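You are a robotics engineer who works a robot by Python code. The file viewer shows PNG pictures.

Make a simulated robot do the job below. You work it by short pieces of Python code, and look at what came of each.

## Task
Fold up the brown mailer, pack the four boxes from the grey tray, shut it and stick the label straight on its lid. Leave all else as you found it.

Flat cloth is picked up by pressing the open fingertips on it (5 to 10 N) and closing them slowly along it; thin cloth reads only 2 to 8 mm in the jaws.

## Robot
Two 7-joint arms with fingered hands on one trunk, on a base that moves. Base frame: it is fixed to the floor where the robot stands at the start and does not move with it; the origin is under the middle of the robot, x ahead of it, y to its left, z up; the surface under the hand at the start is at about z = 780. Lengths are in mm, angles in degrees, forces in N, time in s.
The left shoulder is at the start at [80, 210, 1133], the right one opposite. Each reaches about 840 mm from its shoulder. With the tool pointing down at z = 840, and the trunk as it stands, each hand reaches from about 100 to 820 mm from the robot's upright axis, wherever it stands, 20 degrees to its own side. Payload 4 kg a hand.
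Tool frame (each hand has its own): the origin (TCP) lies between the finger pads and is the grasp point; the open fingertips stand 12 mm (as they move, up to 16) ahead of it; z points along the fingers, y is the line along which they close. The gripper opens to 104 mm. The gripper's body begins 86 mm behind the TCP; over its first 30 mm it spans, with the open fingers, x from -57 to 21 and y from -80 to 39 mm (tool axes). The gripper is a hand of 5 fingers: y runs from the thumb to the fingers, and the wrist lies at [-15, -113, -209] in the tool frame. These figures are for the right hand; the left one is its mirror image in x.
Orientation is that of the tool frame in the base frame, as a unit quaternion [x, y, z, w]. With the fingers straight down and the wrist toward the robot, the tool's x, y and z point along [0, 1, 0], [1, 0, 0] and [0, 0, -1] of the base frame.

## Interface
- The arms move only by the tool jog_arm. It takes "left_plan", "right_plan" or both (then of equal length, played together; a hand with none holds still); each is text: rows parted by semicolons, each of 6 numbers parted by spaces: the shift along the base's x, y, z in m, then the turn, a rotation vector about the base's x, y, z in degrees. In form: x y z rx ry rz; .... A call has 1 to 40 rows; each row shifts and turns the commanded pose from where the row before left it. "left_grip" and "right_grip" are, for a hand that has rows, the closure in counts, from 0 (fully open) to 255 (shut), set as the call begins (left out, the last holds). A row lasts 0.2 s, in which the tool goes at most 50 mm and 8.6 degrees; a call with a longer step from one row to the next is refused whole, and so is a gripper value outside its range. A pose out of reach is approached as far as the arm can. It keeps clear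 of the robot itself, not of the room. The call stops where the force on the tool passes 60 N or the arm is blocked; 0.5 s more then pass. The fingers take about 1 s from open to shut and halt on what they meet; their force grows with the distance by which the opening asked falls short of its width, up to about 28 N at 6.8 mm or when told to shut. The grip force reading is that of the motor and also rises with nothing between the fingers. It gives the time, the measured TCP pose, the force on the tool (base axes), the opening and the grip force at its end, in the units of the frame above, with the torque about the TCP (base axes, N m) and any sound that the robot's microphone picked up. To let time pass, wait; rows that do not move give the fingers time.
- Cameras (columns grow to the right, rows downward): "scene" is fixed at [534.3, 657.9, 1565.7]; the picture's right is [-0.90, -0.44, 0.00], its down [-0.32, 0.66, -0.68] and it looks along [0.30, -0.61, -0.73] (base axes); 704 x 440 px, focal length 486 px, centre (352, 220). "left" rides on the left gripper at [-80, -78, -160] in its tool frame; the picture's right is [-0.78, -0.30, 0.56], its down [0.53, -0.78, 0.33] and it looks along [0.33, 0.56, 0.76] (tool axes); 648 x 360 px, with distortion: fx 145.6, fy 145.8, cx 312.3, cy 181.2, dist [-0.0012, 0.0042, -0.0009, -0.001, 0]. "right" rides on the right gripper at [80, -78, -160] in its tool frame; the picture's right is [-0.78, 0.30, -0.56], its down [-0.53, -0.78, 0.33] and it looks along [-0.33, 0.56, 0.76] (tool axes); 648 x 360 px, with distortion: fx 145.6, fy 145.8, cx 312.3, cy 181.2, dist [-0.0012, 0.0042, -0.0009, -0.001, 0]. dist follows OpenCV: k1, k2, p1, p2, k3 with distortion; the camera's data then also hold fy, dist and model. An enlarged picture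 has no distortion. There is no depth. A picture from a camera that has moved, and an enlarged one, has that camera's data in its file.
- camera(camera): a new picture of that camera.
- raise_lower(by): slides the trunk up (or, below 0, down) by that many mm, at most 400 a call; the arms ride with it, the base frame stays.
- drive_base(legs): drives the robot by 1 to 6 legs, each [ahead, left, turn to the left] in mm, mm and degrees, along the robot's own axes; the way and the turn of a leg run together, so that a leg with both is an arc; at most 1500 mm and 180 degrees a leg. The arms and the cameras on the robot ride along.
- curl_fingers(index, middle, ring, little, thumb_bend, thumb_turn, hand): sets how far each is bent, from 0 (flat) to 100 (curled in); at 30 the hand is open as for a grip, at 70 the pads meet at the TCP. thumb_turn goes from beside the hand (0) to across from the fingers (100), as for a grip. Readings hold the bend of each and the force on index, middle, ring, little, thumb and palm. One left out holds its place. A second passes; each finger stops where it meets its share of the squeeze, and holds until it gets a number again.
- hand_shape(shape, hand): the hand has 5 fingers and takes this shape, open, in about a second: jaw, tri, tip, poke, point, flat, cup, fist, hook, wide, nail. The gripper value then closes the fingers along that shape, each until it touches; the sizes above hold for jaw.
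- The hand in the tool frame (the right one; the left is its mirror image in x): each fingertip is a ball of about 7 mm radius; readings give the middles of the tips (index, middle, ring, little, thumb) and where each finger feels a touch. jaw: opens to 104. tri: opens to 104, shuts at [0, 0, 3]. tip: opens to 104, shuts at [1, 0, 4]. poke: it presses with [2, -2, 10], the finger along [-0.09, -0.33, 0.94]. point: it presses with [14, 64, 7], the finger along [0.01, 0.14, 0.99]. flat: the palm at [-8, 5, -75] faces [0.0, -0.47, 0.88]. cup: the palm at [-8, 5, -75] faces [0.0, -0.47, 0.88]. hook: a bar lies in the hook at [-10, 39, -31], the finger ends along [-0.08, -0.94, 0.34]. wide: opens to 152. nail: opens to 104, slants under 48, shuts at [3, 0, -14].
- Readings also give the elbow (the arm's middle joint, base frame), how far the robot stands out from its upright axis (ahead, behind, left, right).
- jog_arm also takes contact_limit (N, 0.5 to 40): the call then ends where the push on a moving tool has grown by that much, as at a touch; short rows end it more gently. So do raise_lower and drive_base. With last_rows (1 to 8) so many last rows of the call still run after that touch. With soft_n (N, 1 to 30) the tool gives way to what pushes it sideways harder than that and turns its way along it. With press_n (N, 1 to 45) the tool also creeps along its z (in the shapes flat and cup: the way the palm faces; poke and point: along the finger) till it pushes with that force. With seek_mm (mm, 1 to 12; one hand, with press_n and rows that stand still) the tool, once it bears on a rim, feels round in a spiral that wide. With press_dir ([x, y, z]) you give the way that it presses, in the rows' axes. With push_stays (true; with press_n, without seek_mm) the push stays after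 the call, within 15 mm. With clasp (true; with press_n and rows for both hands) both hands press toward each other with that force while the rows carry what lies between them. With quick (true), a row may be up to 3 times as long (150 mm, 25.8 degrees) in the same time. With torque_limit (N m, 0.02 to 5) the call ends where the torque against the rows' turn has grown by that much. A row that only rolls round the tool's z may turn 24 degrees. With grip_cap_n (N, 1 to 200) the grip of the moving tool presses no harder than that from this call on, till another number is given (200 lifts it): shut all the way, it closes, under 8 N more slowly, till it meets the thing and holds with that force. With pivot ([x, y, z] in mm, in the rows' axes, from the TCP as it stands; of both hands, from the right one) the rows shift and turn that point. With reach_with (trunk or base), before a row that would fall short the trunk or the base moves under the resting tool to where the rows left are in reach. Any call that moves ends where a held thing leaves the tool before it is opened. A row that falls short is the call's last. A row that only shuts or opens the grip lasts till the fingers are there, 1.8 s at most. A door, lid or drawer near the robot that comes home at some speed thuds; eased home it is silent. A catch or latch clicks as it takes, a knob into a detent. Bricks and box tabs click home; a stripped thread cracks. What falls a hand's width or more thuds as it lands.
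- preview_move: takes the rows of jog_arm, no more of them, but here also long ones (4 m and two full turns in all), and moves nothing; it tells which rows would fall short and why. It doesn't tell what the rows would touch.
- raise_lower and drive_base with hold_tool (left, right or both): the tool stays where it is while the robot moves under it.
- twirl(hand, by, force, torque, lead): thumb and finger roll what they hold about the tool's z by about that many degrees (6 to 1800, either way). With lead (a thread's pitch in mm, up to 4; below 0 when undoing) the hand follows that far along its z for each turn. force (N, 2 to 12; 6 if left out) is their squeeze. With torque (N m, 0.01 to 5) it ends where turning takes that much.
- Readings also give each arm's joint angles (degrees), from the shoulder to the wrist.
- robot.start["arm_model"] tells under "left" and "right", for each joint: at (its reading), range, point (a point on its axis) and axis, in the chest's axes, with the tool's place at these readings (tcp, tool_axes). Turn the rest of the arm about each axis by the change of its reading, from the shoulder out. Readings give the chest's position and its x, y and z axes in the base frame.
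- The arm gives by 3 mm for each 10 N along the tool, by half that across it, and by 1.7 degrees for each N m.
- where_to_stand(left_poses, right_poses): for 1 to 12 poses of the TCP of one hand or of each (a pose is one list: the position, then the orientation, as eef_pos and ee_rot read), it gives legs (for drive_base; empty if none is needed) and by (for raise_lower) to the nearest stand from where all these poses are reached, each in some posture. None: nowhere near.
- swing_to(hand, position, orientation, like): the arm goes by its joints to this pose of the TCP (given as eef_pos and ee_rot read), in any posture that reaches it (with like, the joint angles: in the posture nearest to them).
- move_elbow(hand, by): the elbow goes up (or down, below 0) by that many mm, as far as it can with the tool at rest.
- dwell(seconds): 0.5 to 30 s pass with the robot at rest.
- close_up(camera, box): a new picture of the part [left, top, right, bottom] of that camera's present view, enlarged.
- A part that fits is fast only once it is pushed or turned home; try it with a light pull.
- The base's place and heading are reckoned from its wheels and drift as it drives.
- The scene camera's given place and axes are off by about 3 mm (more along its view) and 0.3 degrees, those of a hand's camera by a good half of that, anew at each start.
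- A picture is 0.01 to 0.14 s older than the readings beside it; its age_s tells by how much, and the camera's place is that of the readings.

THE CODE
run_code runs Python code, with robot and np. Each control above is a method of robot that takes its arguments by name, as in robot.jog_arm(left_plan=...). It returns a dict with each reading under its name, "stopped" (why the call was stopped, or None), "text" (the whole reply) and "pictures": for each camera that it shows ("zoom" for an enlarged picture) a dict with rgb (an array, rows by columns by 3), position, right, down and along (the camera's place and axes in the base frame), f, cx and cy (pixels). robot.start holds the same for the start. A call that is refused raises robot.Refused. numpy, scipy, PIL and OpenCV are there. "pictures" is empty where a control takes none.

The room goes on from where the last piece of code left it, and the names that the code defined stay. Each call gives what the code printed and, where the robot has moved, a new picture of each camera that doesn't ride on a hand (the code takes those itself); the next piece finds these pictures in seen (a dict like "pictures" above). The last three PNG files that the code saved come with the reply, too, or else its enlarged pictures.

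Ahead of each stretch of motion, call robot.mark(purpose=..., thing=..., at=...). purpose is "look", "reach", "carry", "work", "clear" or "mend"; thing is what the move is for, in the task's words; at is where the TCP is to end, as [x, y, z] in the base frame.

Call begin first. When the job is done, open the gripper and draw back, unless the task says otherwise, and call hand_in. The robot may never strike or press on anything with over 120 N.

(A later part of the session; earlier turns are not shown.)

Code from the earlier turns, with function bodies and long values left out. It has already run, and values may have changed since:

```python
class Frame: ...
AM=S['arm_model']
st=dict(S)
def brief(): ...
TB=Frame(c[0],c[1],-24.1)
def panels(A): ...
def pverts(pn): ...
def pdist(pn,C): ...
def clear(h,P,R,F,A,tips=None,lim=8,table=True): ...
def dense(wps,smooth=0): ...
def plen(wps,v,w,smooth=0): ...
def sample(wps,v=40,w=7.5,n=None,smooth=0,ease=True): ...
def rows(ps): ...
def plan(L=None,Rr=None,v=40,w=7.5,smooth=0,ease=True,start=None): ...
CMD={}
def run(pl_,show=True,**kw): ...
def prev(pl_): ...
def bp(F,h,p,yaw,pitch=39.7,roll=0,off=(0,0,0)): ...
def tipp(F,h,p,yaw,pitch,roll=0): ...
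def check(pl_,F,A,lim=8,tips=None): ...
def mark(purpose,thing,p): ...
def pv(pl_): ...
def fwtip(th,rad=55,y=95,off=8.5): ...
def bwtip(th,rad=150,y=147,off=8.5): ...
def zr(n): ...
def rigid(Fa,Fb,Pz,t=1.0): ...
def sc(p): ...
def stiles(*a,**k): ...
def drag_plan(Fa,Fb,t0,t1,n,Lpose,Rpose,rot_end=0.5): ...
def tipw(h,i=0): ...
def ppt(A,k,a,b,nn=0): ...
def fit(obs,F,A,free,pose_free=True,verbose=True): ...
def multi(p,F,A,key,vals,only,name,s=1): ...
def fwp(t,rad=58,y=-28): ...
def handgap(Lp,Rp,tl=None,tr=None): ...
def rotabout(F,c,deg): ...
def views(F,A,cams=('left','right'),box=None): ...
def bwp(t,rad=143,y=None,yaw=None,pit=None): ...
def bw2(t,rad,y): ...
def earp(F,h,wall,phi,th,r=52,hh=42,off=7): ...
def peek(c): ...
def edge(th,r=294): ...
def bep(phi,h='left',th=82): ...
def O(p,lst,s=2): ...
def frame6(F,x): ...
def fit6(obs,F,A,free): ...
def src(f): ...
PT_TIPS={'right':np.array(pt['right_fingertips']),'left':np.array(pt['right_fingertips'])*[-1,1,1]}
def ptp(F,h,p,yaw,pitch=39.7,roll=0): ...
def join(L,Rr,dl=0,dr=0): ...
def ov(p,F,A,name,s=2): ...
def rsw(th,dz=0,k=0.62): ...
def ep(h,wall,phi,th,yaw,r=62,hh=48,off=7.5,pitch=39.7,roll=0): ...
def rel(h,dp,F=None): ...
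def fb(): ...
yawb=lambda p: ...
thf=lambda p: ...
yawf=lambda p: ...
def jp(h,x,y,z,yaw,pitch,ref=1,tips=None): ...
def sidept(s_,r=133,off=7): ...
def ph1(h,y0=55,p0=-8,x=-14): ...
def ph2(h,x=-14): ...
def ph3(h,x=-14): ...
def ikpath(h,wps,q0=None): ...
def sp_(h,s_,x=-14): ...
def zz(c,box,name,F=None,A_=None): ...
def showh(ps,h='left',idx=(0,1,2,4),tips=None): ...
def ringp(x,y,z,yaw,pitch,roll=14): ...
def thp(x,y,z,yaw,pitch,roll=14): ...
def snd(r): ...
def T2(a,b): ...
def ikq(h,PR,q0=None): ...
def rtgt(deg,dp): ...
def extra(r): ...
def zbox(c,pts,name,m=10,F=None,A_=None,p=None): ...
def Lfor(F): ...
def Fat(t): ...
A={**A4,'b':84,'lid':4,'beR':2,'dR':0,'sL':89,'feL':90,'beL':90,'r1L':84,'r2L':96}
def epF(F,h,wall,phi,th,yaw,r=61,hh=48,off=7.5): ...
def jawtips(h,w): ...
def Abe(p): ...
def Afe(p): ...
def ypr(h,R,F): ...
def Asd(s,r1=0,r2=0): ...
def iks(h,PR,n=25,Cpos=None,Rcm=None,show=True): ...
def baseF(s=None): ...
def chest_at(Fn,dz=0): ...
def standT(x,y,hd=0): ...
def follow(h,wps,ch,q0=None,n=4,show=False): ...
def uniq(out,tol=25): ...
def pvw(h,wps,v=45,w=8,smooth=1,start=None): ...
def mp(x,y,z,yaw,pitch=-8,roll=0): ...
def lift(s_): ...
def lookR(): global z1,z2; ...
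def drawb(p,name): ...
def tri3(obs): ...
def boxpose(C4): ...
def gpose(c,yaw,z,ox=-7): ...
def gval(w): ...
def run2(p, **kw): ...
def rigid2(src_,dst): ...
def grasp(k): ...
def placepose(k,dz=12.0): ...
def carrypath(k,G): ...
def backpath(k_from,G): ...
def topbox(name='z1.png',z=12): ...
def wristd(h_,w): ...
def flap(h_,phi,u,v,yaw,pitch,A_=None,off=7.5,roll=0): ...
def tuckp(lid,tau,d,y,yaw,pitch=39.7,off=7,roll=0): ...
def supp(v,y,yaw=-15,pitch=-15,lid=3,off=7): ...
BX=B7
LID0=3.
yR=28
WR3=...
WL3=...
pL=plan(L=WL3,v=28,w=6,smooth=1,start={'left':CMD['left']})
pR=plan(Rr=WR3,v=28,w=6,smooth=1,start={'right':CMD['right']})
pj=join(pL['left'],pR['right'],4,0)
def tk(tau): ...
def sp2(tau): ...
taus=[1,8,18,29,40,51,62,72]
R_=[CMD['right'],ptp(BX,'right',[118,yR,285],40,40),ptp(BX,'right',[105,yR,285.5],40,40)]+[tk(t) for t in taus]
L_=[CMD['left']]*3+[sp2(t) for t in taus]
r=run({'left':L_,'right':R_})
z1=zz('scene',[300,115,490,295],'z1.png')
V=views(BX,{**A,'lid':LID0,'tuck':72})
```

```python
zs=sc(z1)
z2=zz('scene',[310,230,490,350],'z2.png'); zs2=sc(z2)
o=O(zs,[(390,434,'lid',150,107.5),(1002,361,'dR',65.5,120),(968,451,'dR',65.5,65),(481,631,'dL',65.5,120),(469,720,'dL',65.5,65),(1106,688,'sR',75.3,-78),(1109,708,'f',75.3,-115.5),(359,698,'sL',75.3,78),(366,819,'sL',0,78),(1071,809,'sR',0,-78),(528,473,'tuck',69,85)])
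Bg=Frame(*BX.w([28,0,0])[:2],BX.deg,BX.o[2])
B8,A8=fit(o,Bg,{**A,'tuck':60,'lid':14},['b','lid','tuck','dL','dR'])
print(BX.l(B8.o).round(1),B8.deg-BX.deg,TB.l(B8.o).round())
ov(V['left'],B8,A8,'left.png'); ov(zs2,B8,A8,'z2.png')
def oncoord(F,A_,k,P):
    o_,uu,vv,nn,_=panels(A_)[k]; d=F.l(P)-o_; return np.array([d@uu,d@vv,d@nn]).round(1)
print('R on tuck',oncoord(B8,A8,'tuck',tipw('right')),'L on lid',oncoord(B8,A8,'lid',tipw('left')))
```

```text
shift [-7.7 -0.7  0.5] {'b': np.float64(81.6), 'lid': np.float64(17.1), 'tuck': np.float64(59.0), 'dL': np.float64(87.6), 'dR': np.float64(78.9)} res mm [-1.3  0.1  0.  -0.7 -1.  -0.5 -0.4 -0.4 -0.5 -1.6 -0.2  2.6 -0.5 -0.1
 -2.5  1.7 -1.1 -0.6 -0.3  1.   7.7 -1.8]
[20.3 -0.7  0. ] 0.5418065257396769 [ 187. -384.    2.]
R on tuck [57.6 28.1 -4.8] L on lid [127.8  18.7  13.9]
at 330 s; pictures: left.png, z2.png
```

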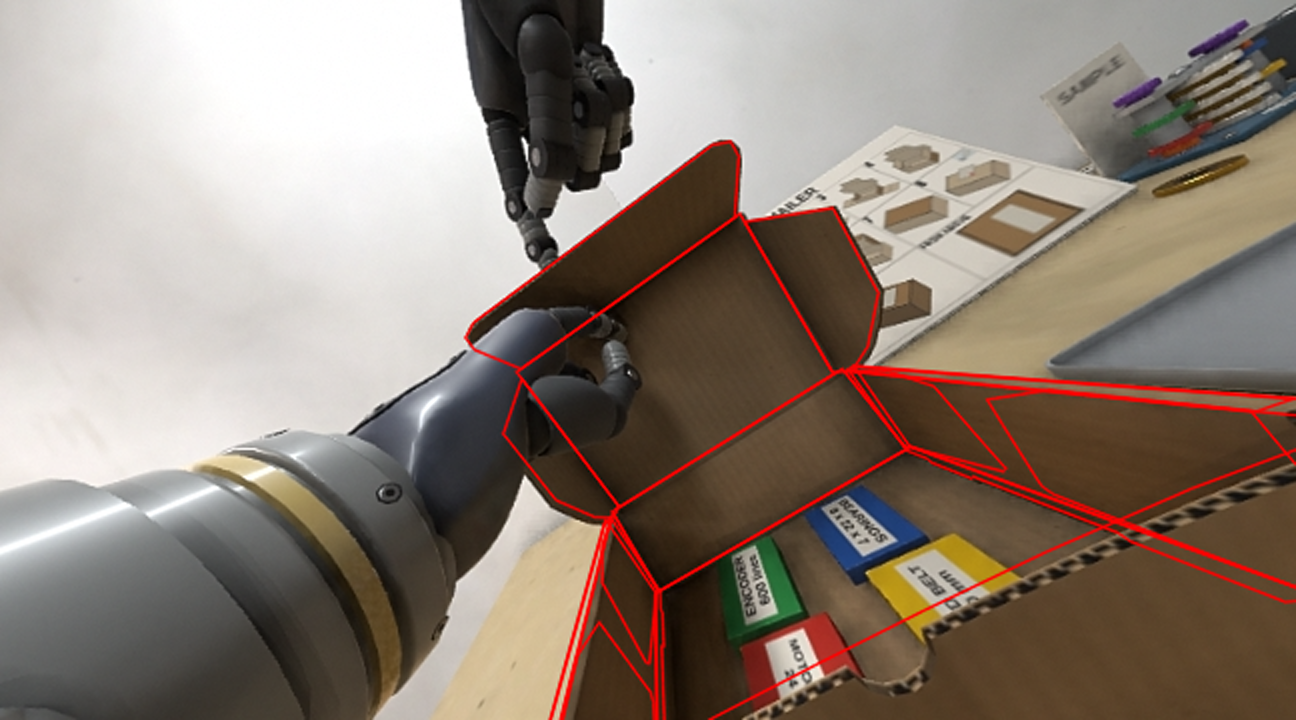

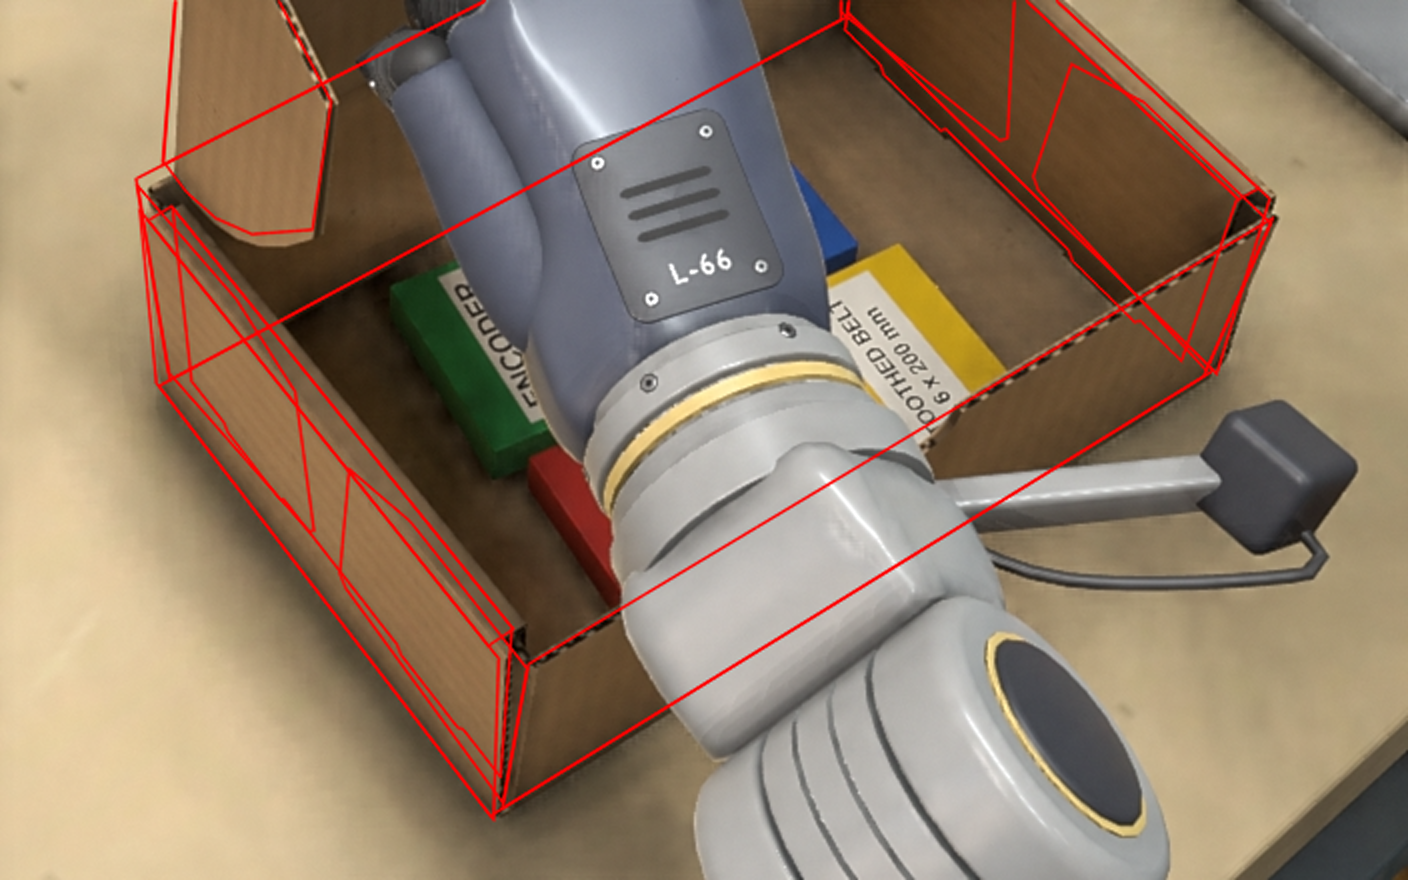

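```python
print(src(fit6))
o2=O(zs2,[(527,665,'f',75.3,115.5),(1275,218,'f',75.3,-115.5),(1270,194,'sR',75.3,-78),(1226,355,'sR',0,-78),(500,805,'sL',0,-78),(511,652,'sL',75.3,-78),(143,206,'sL',75.3,78),(158,383,'sL',0,78),(335,97,'dL',65.5,120),(317,233,'dL',65.5,65)])
o3=O(V['left'],[(741,214,'lid',150,-107.5),(836,207,'dR',65.5,120),(861,369,'b',75.3,-115.5),(905,451,'base',76,-111),(667,588,'base',76,111)])
oo=[x for x in o if x[3] in('lid','dR','tuck')]+o2+o3
```

```text
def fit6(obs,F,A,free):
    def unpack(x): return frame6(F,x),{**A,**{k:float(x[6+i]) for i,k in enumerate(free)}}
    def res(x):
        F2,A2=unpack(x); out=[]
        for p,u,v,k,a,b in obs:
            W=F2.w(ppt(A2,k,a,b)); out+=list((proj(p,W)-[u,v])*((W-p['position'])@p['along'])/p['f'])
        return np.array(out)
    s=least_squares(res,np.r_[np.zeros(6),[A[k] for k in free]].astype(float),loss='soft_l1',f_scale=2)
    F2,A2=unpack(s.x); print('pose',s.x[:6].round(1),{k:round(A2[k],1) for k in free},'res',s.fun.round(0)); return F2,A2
at 330 s; pictures: none, as the robot has not moved
```

```python
B9,A9=fit6(oo,B8,{**A8,'b':86,'lid':12},['b','f','lid','tuck','dL','dR'])
print('R on tuck',oncoord(B9,A9,'tuck',tipw('right')),'L on lid',oncoord(B9,A9,'lid',tipw('left')))
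print([ (B9.w(p)[2]-781.5).round(1) for p in([-77,119,0],[-77,-119,0],[77,119,0],[77,-119,0])], BX.l(B9.w([77,0,0])).round(1))
ov(V['left'],B9,A9,'left.png'); ov(zs2,B9,A9,'z2.png')
```

```text
pose [ 2.6 -3.3 -2.8 -0.4  0.3 -0.2] {'b': 86.9, 'f': 84.0, 'lid': 9.9, 'tuck': 62.4, 'dL': 86.6, 'dR': 81.1} res [-1.  0.  0. -1.  1.  0.  8. -0.  1. -1.  0. -1. -0. -1. -2.  3. -1.  2.
 -3. -0.  0.  0.  1. -1. -0.  1.  1.  0.  1.  0. -2. -1. -9. -0.  1.  0.
  2.  1.]
R on tuck [59.6 29.5 -7.4] L on lid [129.4  20.6  14.3]
[np.float64(-3.4), np.float64(-1.5), np.float64(-4.1), np.float64(-2.2)] [99.9 -3.5 -3.2]
at 330 s; pictures: left.png, z2.png
```

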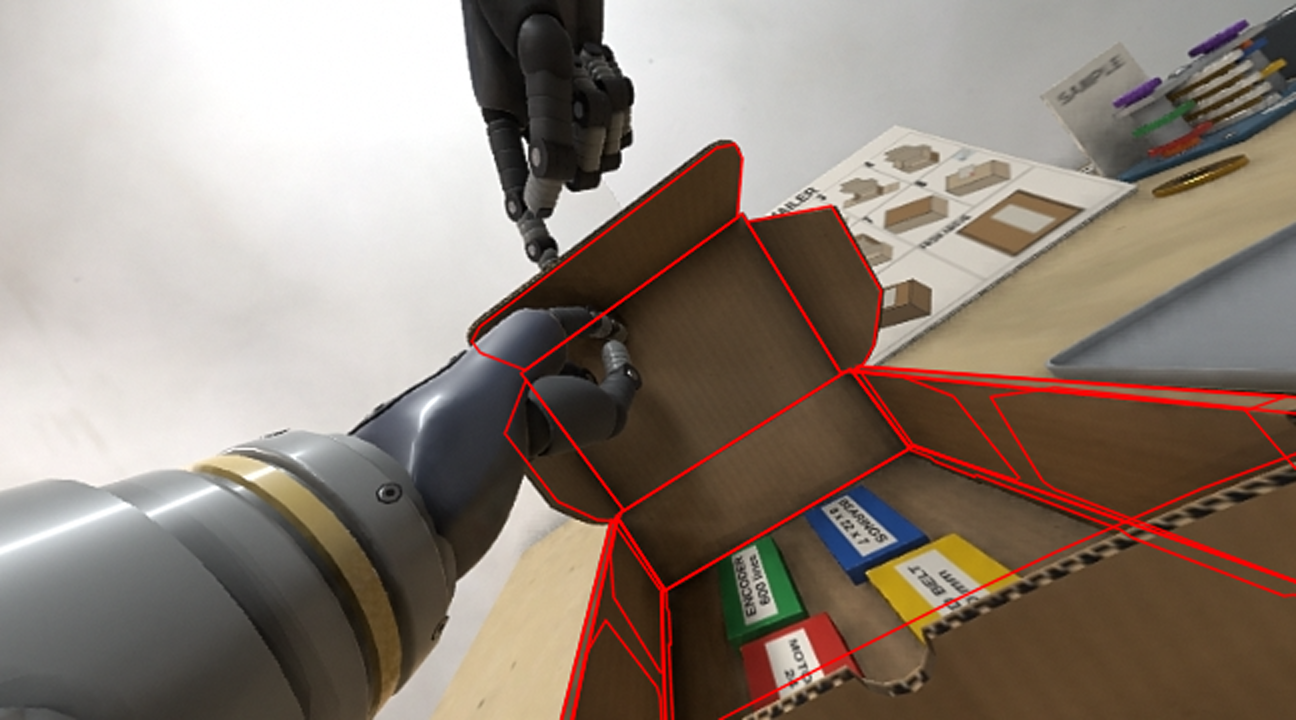

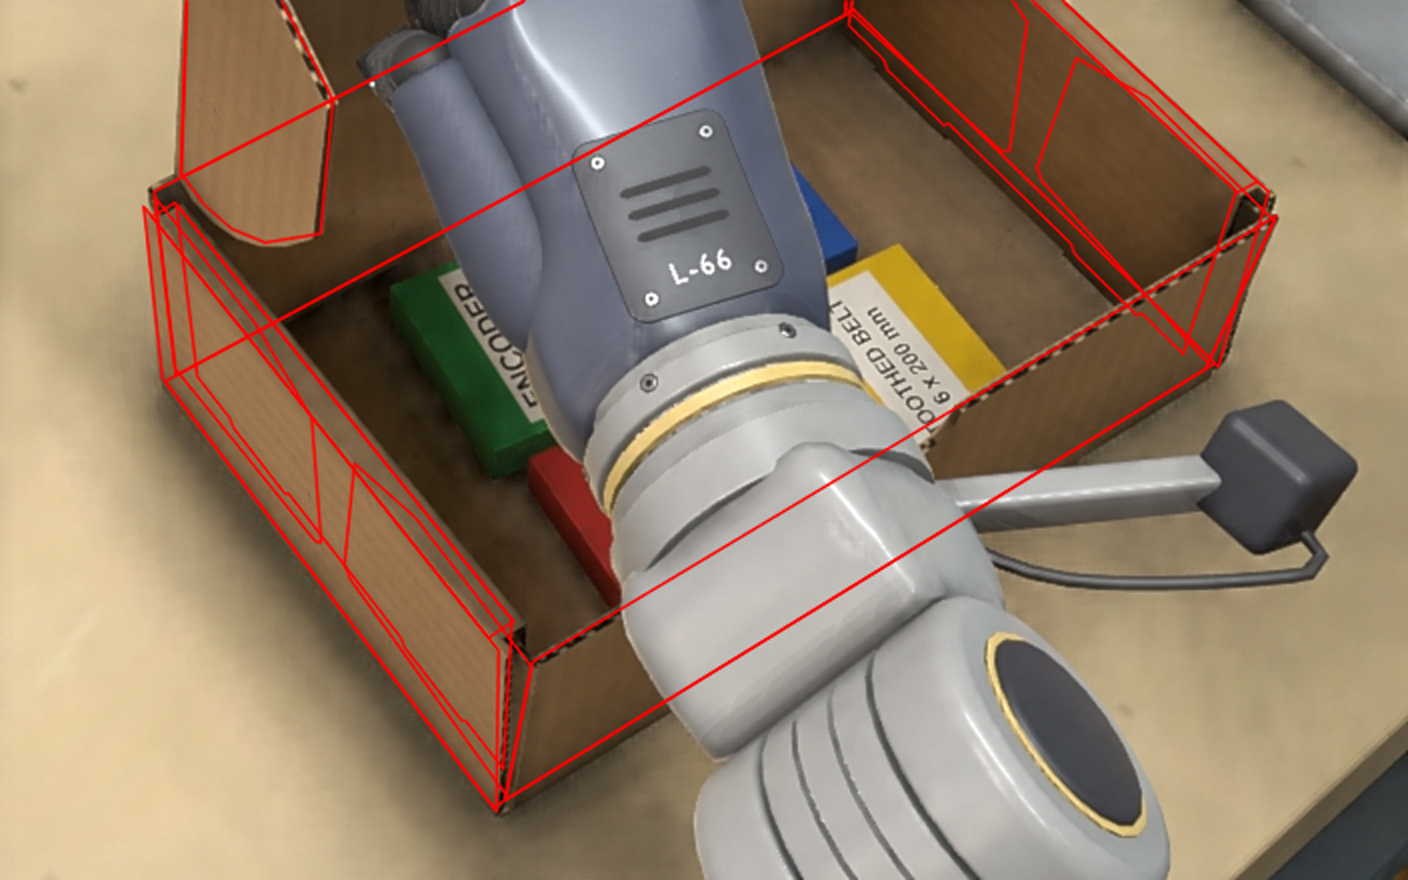

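```python
BXold=BX; c=BX.w([22,-2,0]); BX=Frame(c[0],c[1],BX.deg+0.4,780.5)
A.update(b=86.3,f=85.,lid=11.5,tuck=61.,dL=86.,dR=82.); Ad=dict(A)
SH={h_:BX.l(np.array(st['chest position'])+np.array(st['chest axes']).T@np.array(AM[h_]['point'][1])) for h_ in('left','right')}
print('R on tuck',oncoord(BX,A,'tuck',tipw('right')),'L on lid',oncoord(BX,A,'lid',tipw('left')))
res=[]
for y in (45,60):
  for z in (64,69):
    for yaw in (-70,-60,-50,-40):
      for pitch in (45,55,65):
        for roll in (0,15):
            w=ptp(BX,'left',[76.7+z*np.cos(np.radians(86.3))+8.5,y,z],yaw,pitch,roll)
            if wristd('left',w)>595: continue
            c=clear('left',*w,BX,{**Ad,'lid':46,'tuck':90},PT_TIPS['left'],lim=6); c={k:v for k,v in c.items() if k[-2:] not in('i3',)}
            res.append((round(min(list(c.values())+[6]),1),wristd('left',w),y,z,yaw,pitch,roll,c))
for x in sorted([r_ for r_ in res if r_[0]>0],key=lambda x:x[1])[:14]: print(x)
```

```text
R on tuck [55.3 29.4 -6.9] L on lid [127.3  20.1  11.2]
(0.4, 561, 45, 64, -40, 65, 0, {'b:i2': 3.4, 'lid:i2': 3.4, 'lid:t3': 0.9, 'lid:t2': 0.4})
(4.0, 561, 45, 69, -40, 65, 0, {'b:i2': 6.0, 'lid:i2': 6.0, 'lid:t3': 4.5, 'lid:t2': 4.0})
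(0.4, 564, 60, 64, -40, 65, 0, {'b:i2': 3.4, 'lid:i2': 3.4, 'lid:t3': 0.9, 'lid:t2': 0.4})
(4.0, 564, 60, 69, -40, 65, 0, {'b:i2': 6.0, 'lid:i2': 6.0, 'lid:t3': 4.5, 'lid:t2': 4.0})
(3.2, 565, 45, 69, -40, 65, 15, {'lid:t3': 3.7, 'lid:t2': 3.2})
(3.2, 569, 60, 69, -40, 65, 15, {'lid:t3': 3.7, 'lid:t2': 3.2})
(2.8, 574, 45, 64, -50, 65, 0, {'b:i2': 2.8, 'lid:i2': 2.8, 'lid:t3': 4.0, 'lid:t2': 3.5})
(5.5, 574, 45, 69, -50, 65, 0, {'b:i2': 5.5, 'lid:i2': 5.5})
(3.2, 575, 45, 69, -60, 55, 0, {'b:i2': 4.3, 'lid:i2': 4.3, 'lid:t3': 3.7, 'lid:t2': 3.2})
(2.8, 577, 60, 64, -50, 65, 0, {'b:i2': 2.8, 'lid:i2': 2.8, 'lid:t3': 4.0, 'lid:t2': 3.5})
(5.5, 577, 60, 69, -50, 65, 0, {'b:i2': 5.5, 'lid:i2': 5.5})
(2.4, 580, 45, 64, -50, 65, 15, {'b:i2': 4.7, 'lid:i2': 4.7, 'lid:t3': 2.9, 'lid:t2': 2.4})
(3.2, 580, 60, 69, -60, 55, 0, {'b:i2': 4.3, 'lid:i2': 4.3, 'lid:t3': 3.7, 'lid:t2': 3.2})
(6.0, 581, 45, 69, -50, 65, 15, {'lid:t2': 6.0})
at 330 s; pictures: none, as the robot has not moved
```

```python
yR=29
def tk2(lid,tau,d,yaw=44,pitch=39.7): return tuckp(lid,tau,d,yR,yaw,pitch)
print(BX.l(CMD['right'][0]+CMD['right'][1].apply(PT_TIPS['right'][0])).round(1),BX.l(tk2(11.5,61,55.3)[0]+tk2(11.5,61,55.3)[1].apply(PT_TIPS['right'][0])).round(1),ypr('right',CMD['right'][1],BX).round())
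Rs=[(11.5,68,54),(11.5,76,52.5),(12,84,51),(12.5,91,50)]
R1=[CMD['right']]+[tk2(*x) for x in Rs]
L1=[CMD['left'],supp(119,20,-13,-15,lid=11.5,off=10),supp(110,20,-13,-15,lid=11.5,off=11),supp(103,20,-14,-15,lid=11.5,off=19),supp(98,21,-17,-14,lid=11.5,off=38)]
WL=[ptp(BX,'left',[-8,28,158],-26,-9),ptp(BX,'left',[-45,58,158],-40,2),ptp(BX,'left',[-52,130,168],-52,16),ptp(BX,'left',[-15,195,172],-60,30),ptp(BX,'left',[60,190,165],-62,42)]
pL=plan(L=WL,v=30,w=7,smooth=1,start={'left':L1[-1]},ease=False)['left']
for x,l in zip(Rs,L1[1:]): print(x,clear('left',*l,BX,{**Ad,'lid':x[0],'tuck':x[1]},PT_TIPS['left'],lim=9),handgap(l,tk2(*x),PT_TIPS['left'],PT_TIPS['right'])[0])
check({'left':pL},BX,{**Ad,'lid':13,'tuck':91},lim=12,tips=PT_TIPS['left']); print(len(pL))
Lbr=ptp(BX,'left',[76.7+69*np.cos(np.radians(86.3))+9,48,69],-60,55)
ikpath('left',pL[::3]+[Lbr])
for x in ((48,66,50),(58,80,48),(66,93,46),(72,92,45)): print(x,handgap(Lbr,tk2(*x,pitch=32),PT_TIPS['left'],PT_TIPS['right']),ppt({**Ad,'lid':x[0],'tuck':x[1]},'tuck',69,0).round())
print(pv(join(L1+pL[1:],R1)))
```

```text
[ 13.4  29.9 251.1] [ 12.2  29.  251.3] [43. 40. -0.]
(11.5, 68, 54) {'lid:i3': 2.0} 19
(11.5, 76, 52.5) {'lid:i3': 3.0} 21
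(12, 84, 51) {} 21
(12.5, 91, 50) {} 25
13
[ 49.   8. -29.  98.  77. -40. -68.] 0.0 0.0 elbow T [-292. -300.   56.] wrist T [ -15. -231.  150.]
[ 55.  18. -20.  95.  78. -76. -64.] 0.0 0.0 elbow T [-259. -261.   65.] wrist T [ -19. -135.  196.]
[ 72.  48. -46.  77.  96. -85. -64.] 0.0 0.0 elbow T [-231. -120.  146.] wrist T [ 34. -46. 269.]
[ 61.  75. -57.  45. 105. -93. -78.] 0.0 0.0 elbow T [-157.  -75.  267.] wrist T [124.   5. 337.]
[  28.   97.  -42.    2.   76.  -94. -101.] 75.7 15.4 elbow T [ -32. -193.  380.] wrist T [246. -96. 441.]
[ 25.  79. -59.  25.  77. -84. -66.] 0.0 0.0 elbow T [ -32. -207.  291.] wrist T [ 266. -232.  318.]
(48, 66, 50) (85, np.str_('cam'), np.str_('i1')) [-88.   0. 160.]
(58, 80, 48) (110, np.str_('cam'), np.str_('i1')) [-90.   0. 115.]
(66, 93, 46) (124, np.str_('cam'), np.str_('m1')) [-80.   0.  83.]
(72, 92, 45) (135, np.str_('cam'), np.str_('m1')) [-81.   0.  67.]
left hand would fall short: row 16 (row 16: joint 4 at its end (1 is at the shoulder); short by 12.0 mm and 2.0 degrees; no clear posture reaches the last pose from here;
at 330 s; pictures: scene
```

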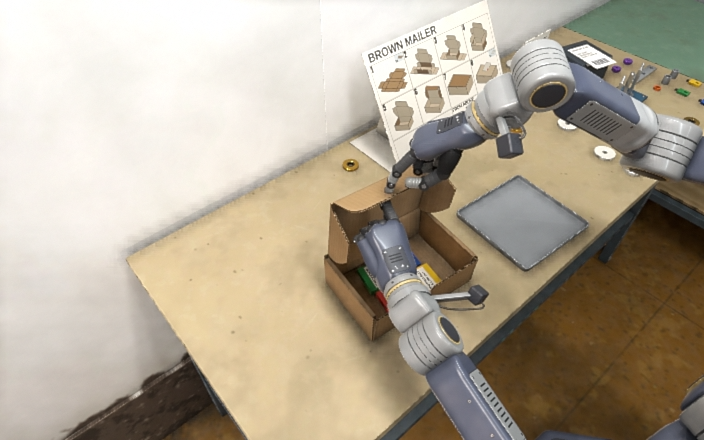

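```python
WL=[ptp(BX,'left',[-8,28,158],-26,-9),ptp(BX,'left',[-45,58,158],-40,2),ptp(BX,'left',[-52,125,168],-50,16),ptp(BX,'left',[-25,165,170],-52,30)]
pL=plan(L=WL,v=30,w=7,smooth=1,start={'left':L1[-1]},ease=False)['left']
check({'left':pL},BX,{**Ad,'lid':14,'tuck':91},lim=12,tips=PT_TIPS['left'])
r=run2(join(L1+pL[1:],R1)); brief(); fb()
CMD['left']=pL[-1]; CMD['right']=R1[-1]
z1=zz('scene',[300,150,490,345],'z1.png')
V=views(BX,{**A,'lid':12.5,'tuck':91})
```

```text
t 332.9 stopped: None
  left [767.0, 321.7, 940.9] F [1.0, 0.0, -0.2] T [-0.02, 0.05, 0.0] w 95.9 ff [0.1, 0.0, 0.1, 0.0, 0.0, 0.1] q [70.4, 80.1, -74.0, 60.2, 116.5, -79.9, -67.8]
  right [658.5, 99.6, 1004.8] F [-0.2, -0.4, 3.0] T [0.08, -0.21, 0.0] w 0.0 ff [3.1, 0.1, 0.0, 0.0, 0.0, 0.0] q [-12.4, 77.6, -49.3, 65.0, 44.0, -83.8, 19.7]
  !! right_touch: [[10.9, 68.1, 4.8], -, -, -, -]
left F [ 0.9  0.5 -0.2] T [-0.04  0.03  0.  ] tip [-24.9 164.4 171.7] tcp [-52.2 221.5 160.4]
right F [ 0.  -0.4  3. ] T [ 0.18 -0.14  0.  ] tip [  5.4  29.7 225.3] tcp [-29.8 -24.6 224.3]
at 333 s; pictures: scene, z1.png, left.png, right.png
```

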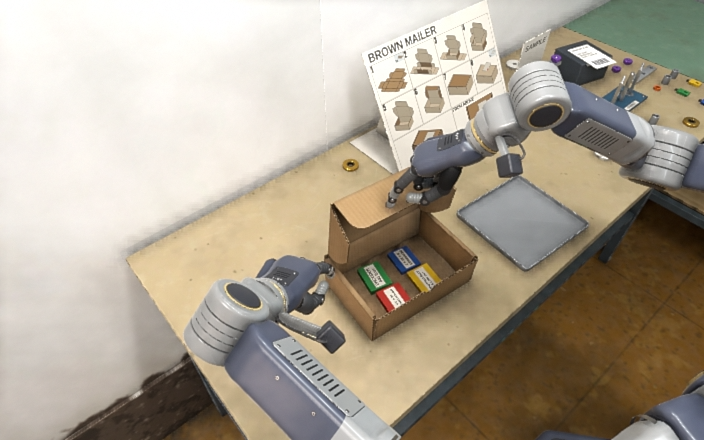

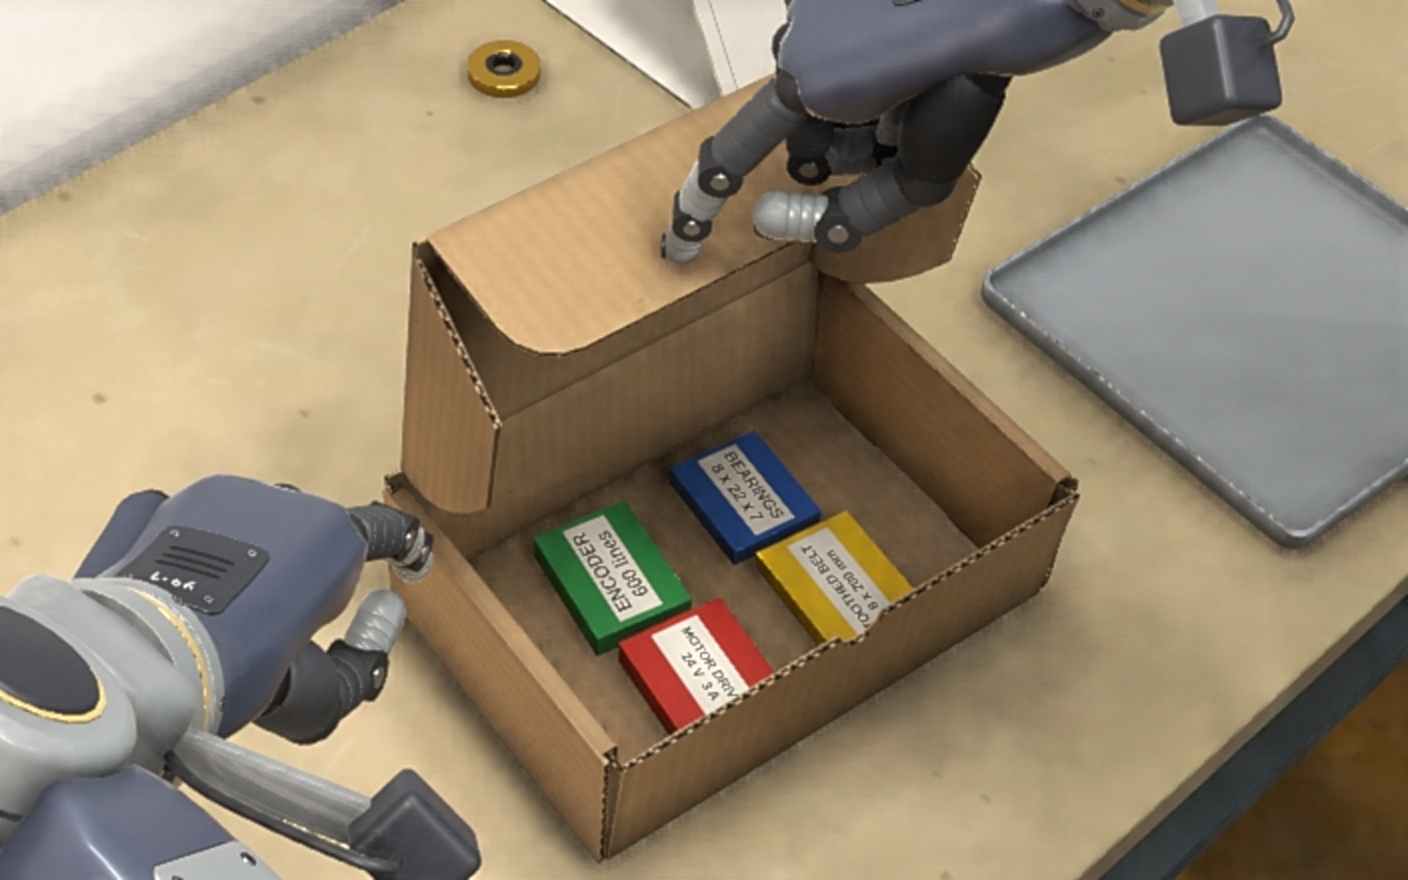

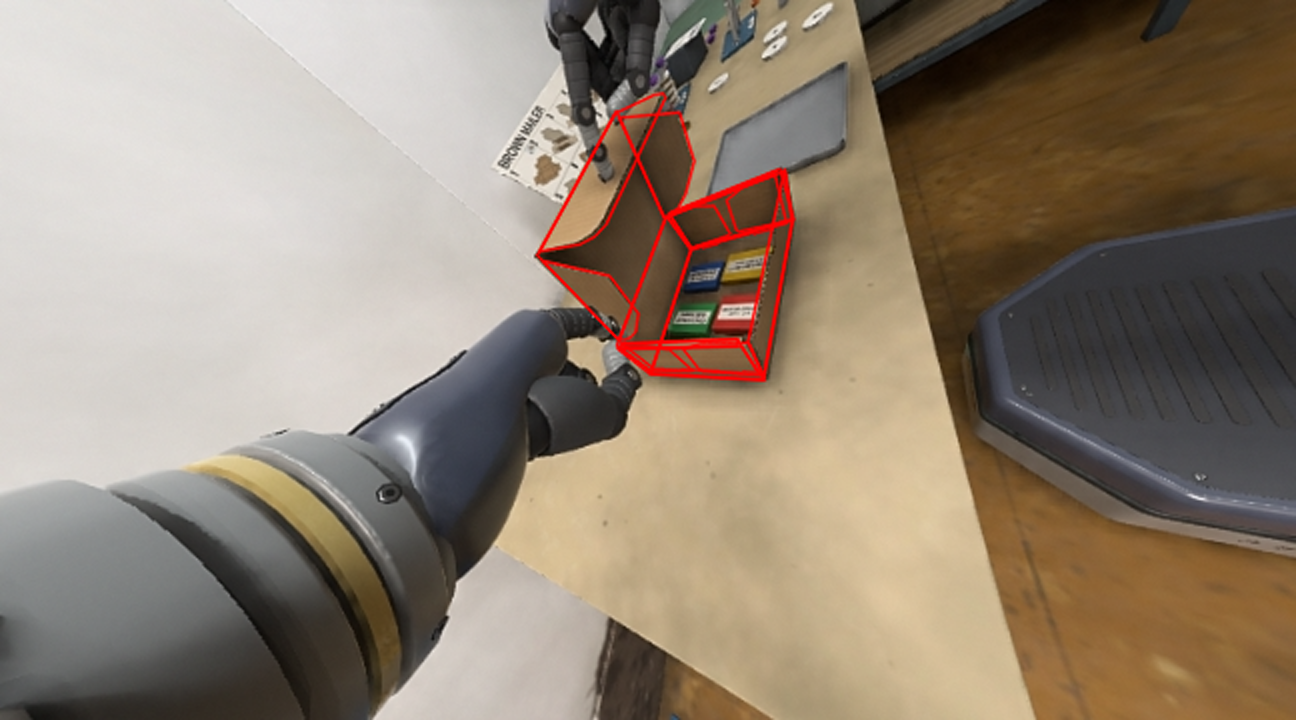

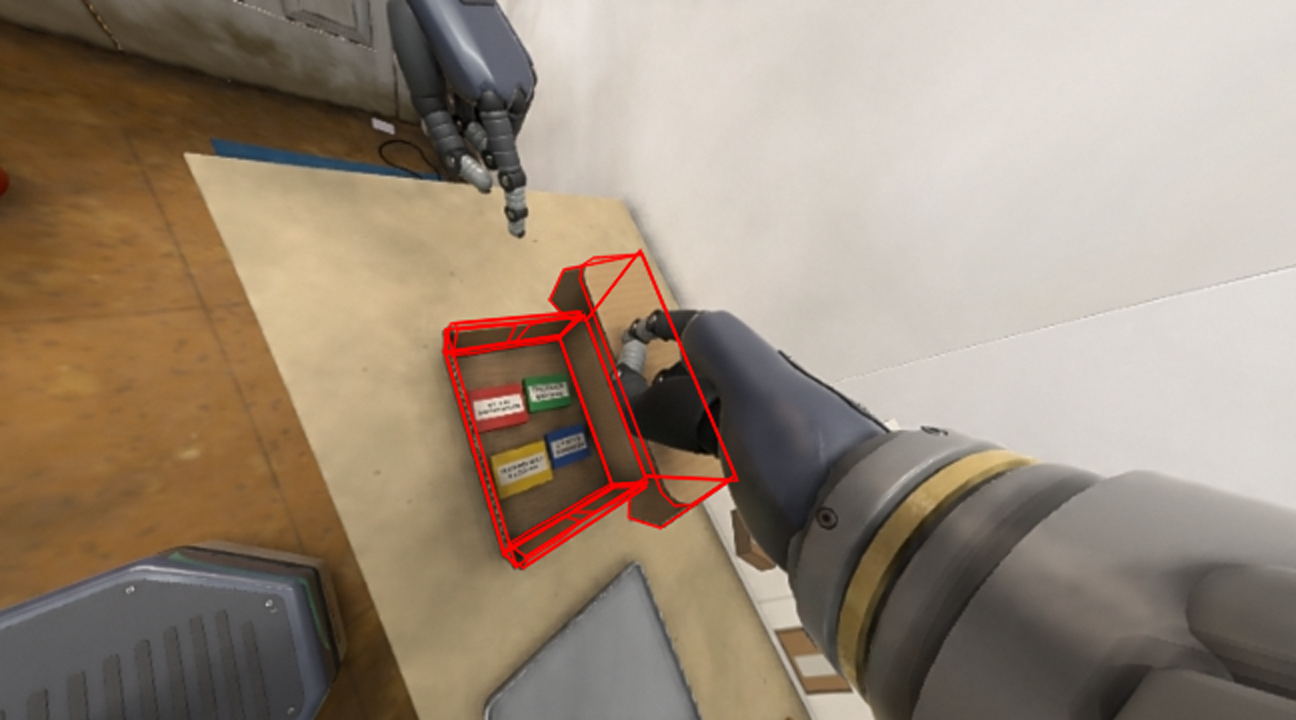

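```python
A.update(lid=12.5,tuck=91.)
Rs=[(17,87,50),(22,83,50),(27,80,50),(32,77,49.5),(37,75,49)]
R2=[CMD['right']]+[tk2(*x) for x in Rs]
mark('work','brown mailer: lid',tk2(66,93,46)[0])
r=run({'right':R2}); extra(r); fb()
z1=zz('scene',[300,170,490,345],'z1.png')
V=views(BX,{**A,'lid':37,'tuck':75})
```

```text
right err [-4.4 -1.   1.1] [-0.1 -0.5 -0. ]
t 334.3 stopped: None
  left [766.8, 322.0, 940.5] F [-0.4, -1.1, -0.2] T [0.0, -0.02, -0.03] w 95.9 ff [0.0, 0.0, 0.1, 0.0, 0.0, 0.1] q [70.5, 80.0, -74.1, 60.4, 116.4, -79.6, -67.8]
  right [607.1, 127.4, 974.2] F [0.8, 0.7, 2.9] T [0.09, -0.21, -0.03] w 0.0 ff [2.9, 0.0, 0.0, 0.0, 0.1, 0.1] q [-10.5, 70.6, -53.1, 79.6, 40.3, -87.3, 28.9]
  !! right_touch: [[11.3, 69.5, 5.2], -, -, -, -]
left F [ 0.2 -1.1 -0.2] T [ 0.01 -0.02 -0.03] tip [-25.1 164.6 171.3] tcp [-52.5 221.7 160. ]
right F [0.3 1.  2.9] T [ 0.19 -0.13 -0.03] tip [-52.9  26.8 194.6] tcp [-88.2 -27.5 193.7]
at 334 s; pictures: scene, z1.png, left.png, right.png
```

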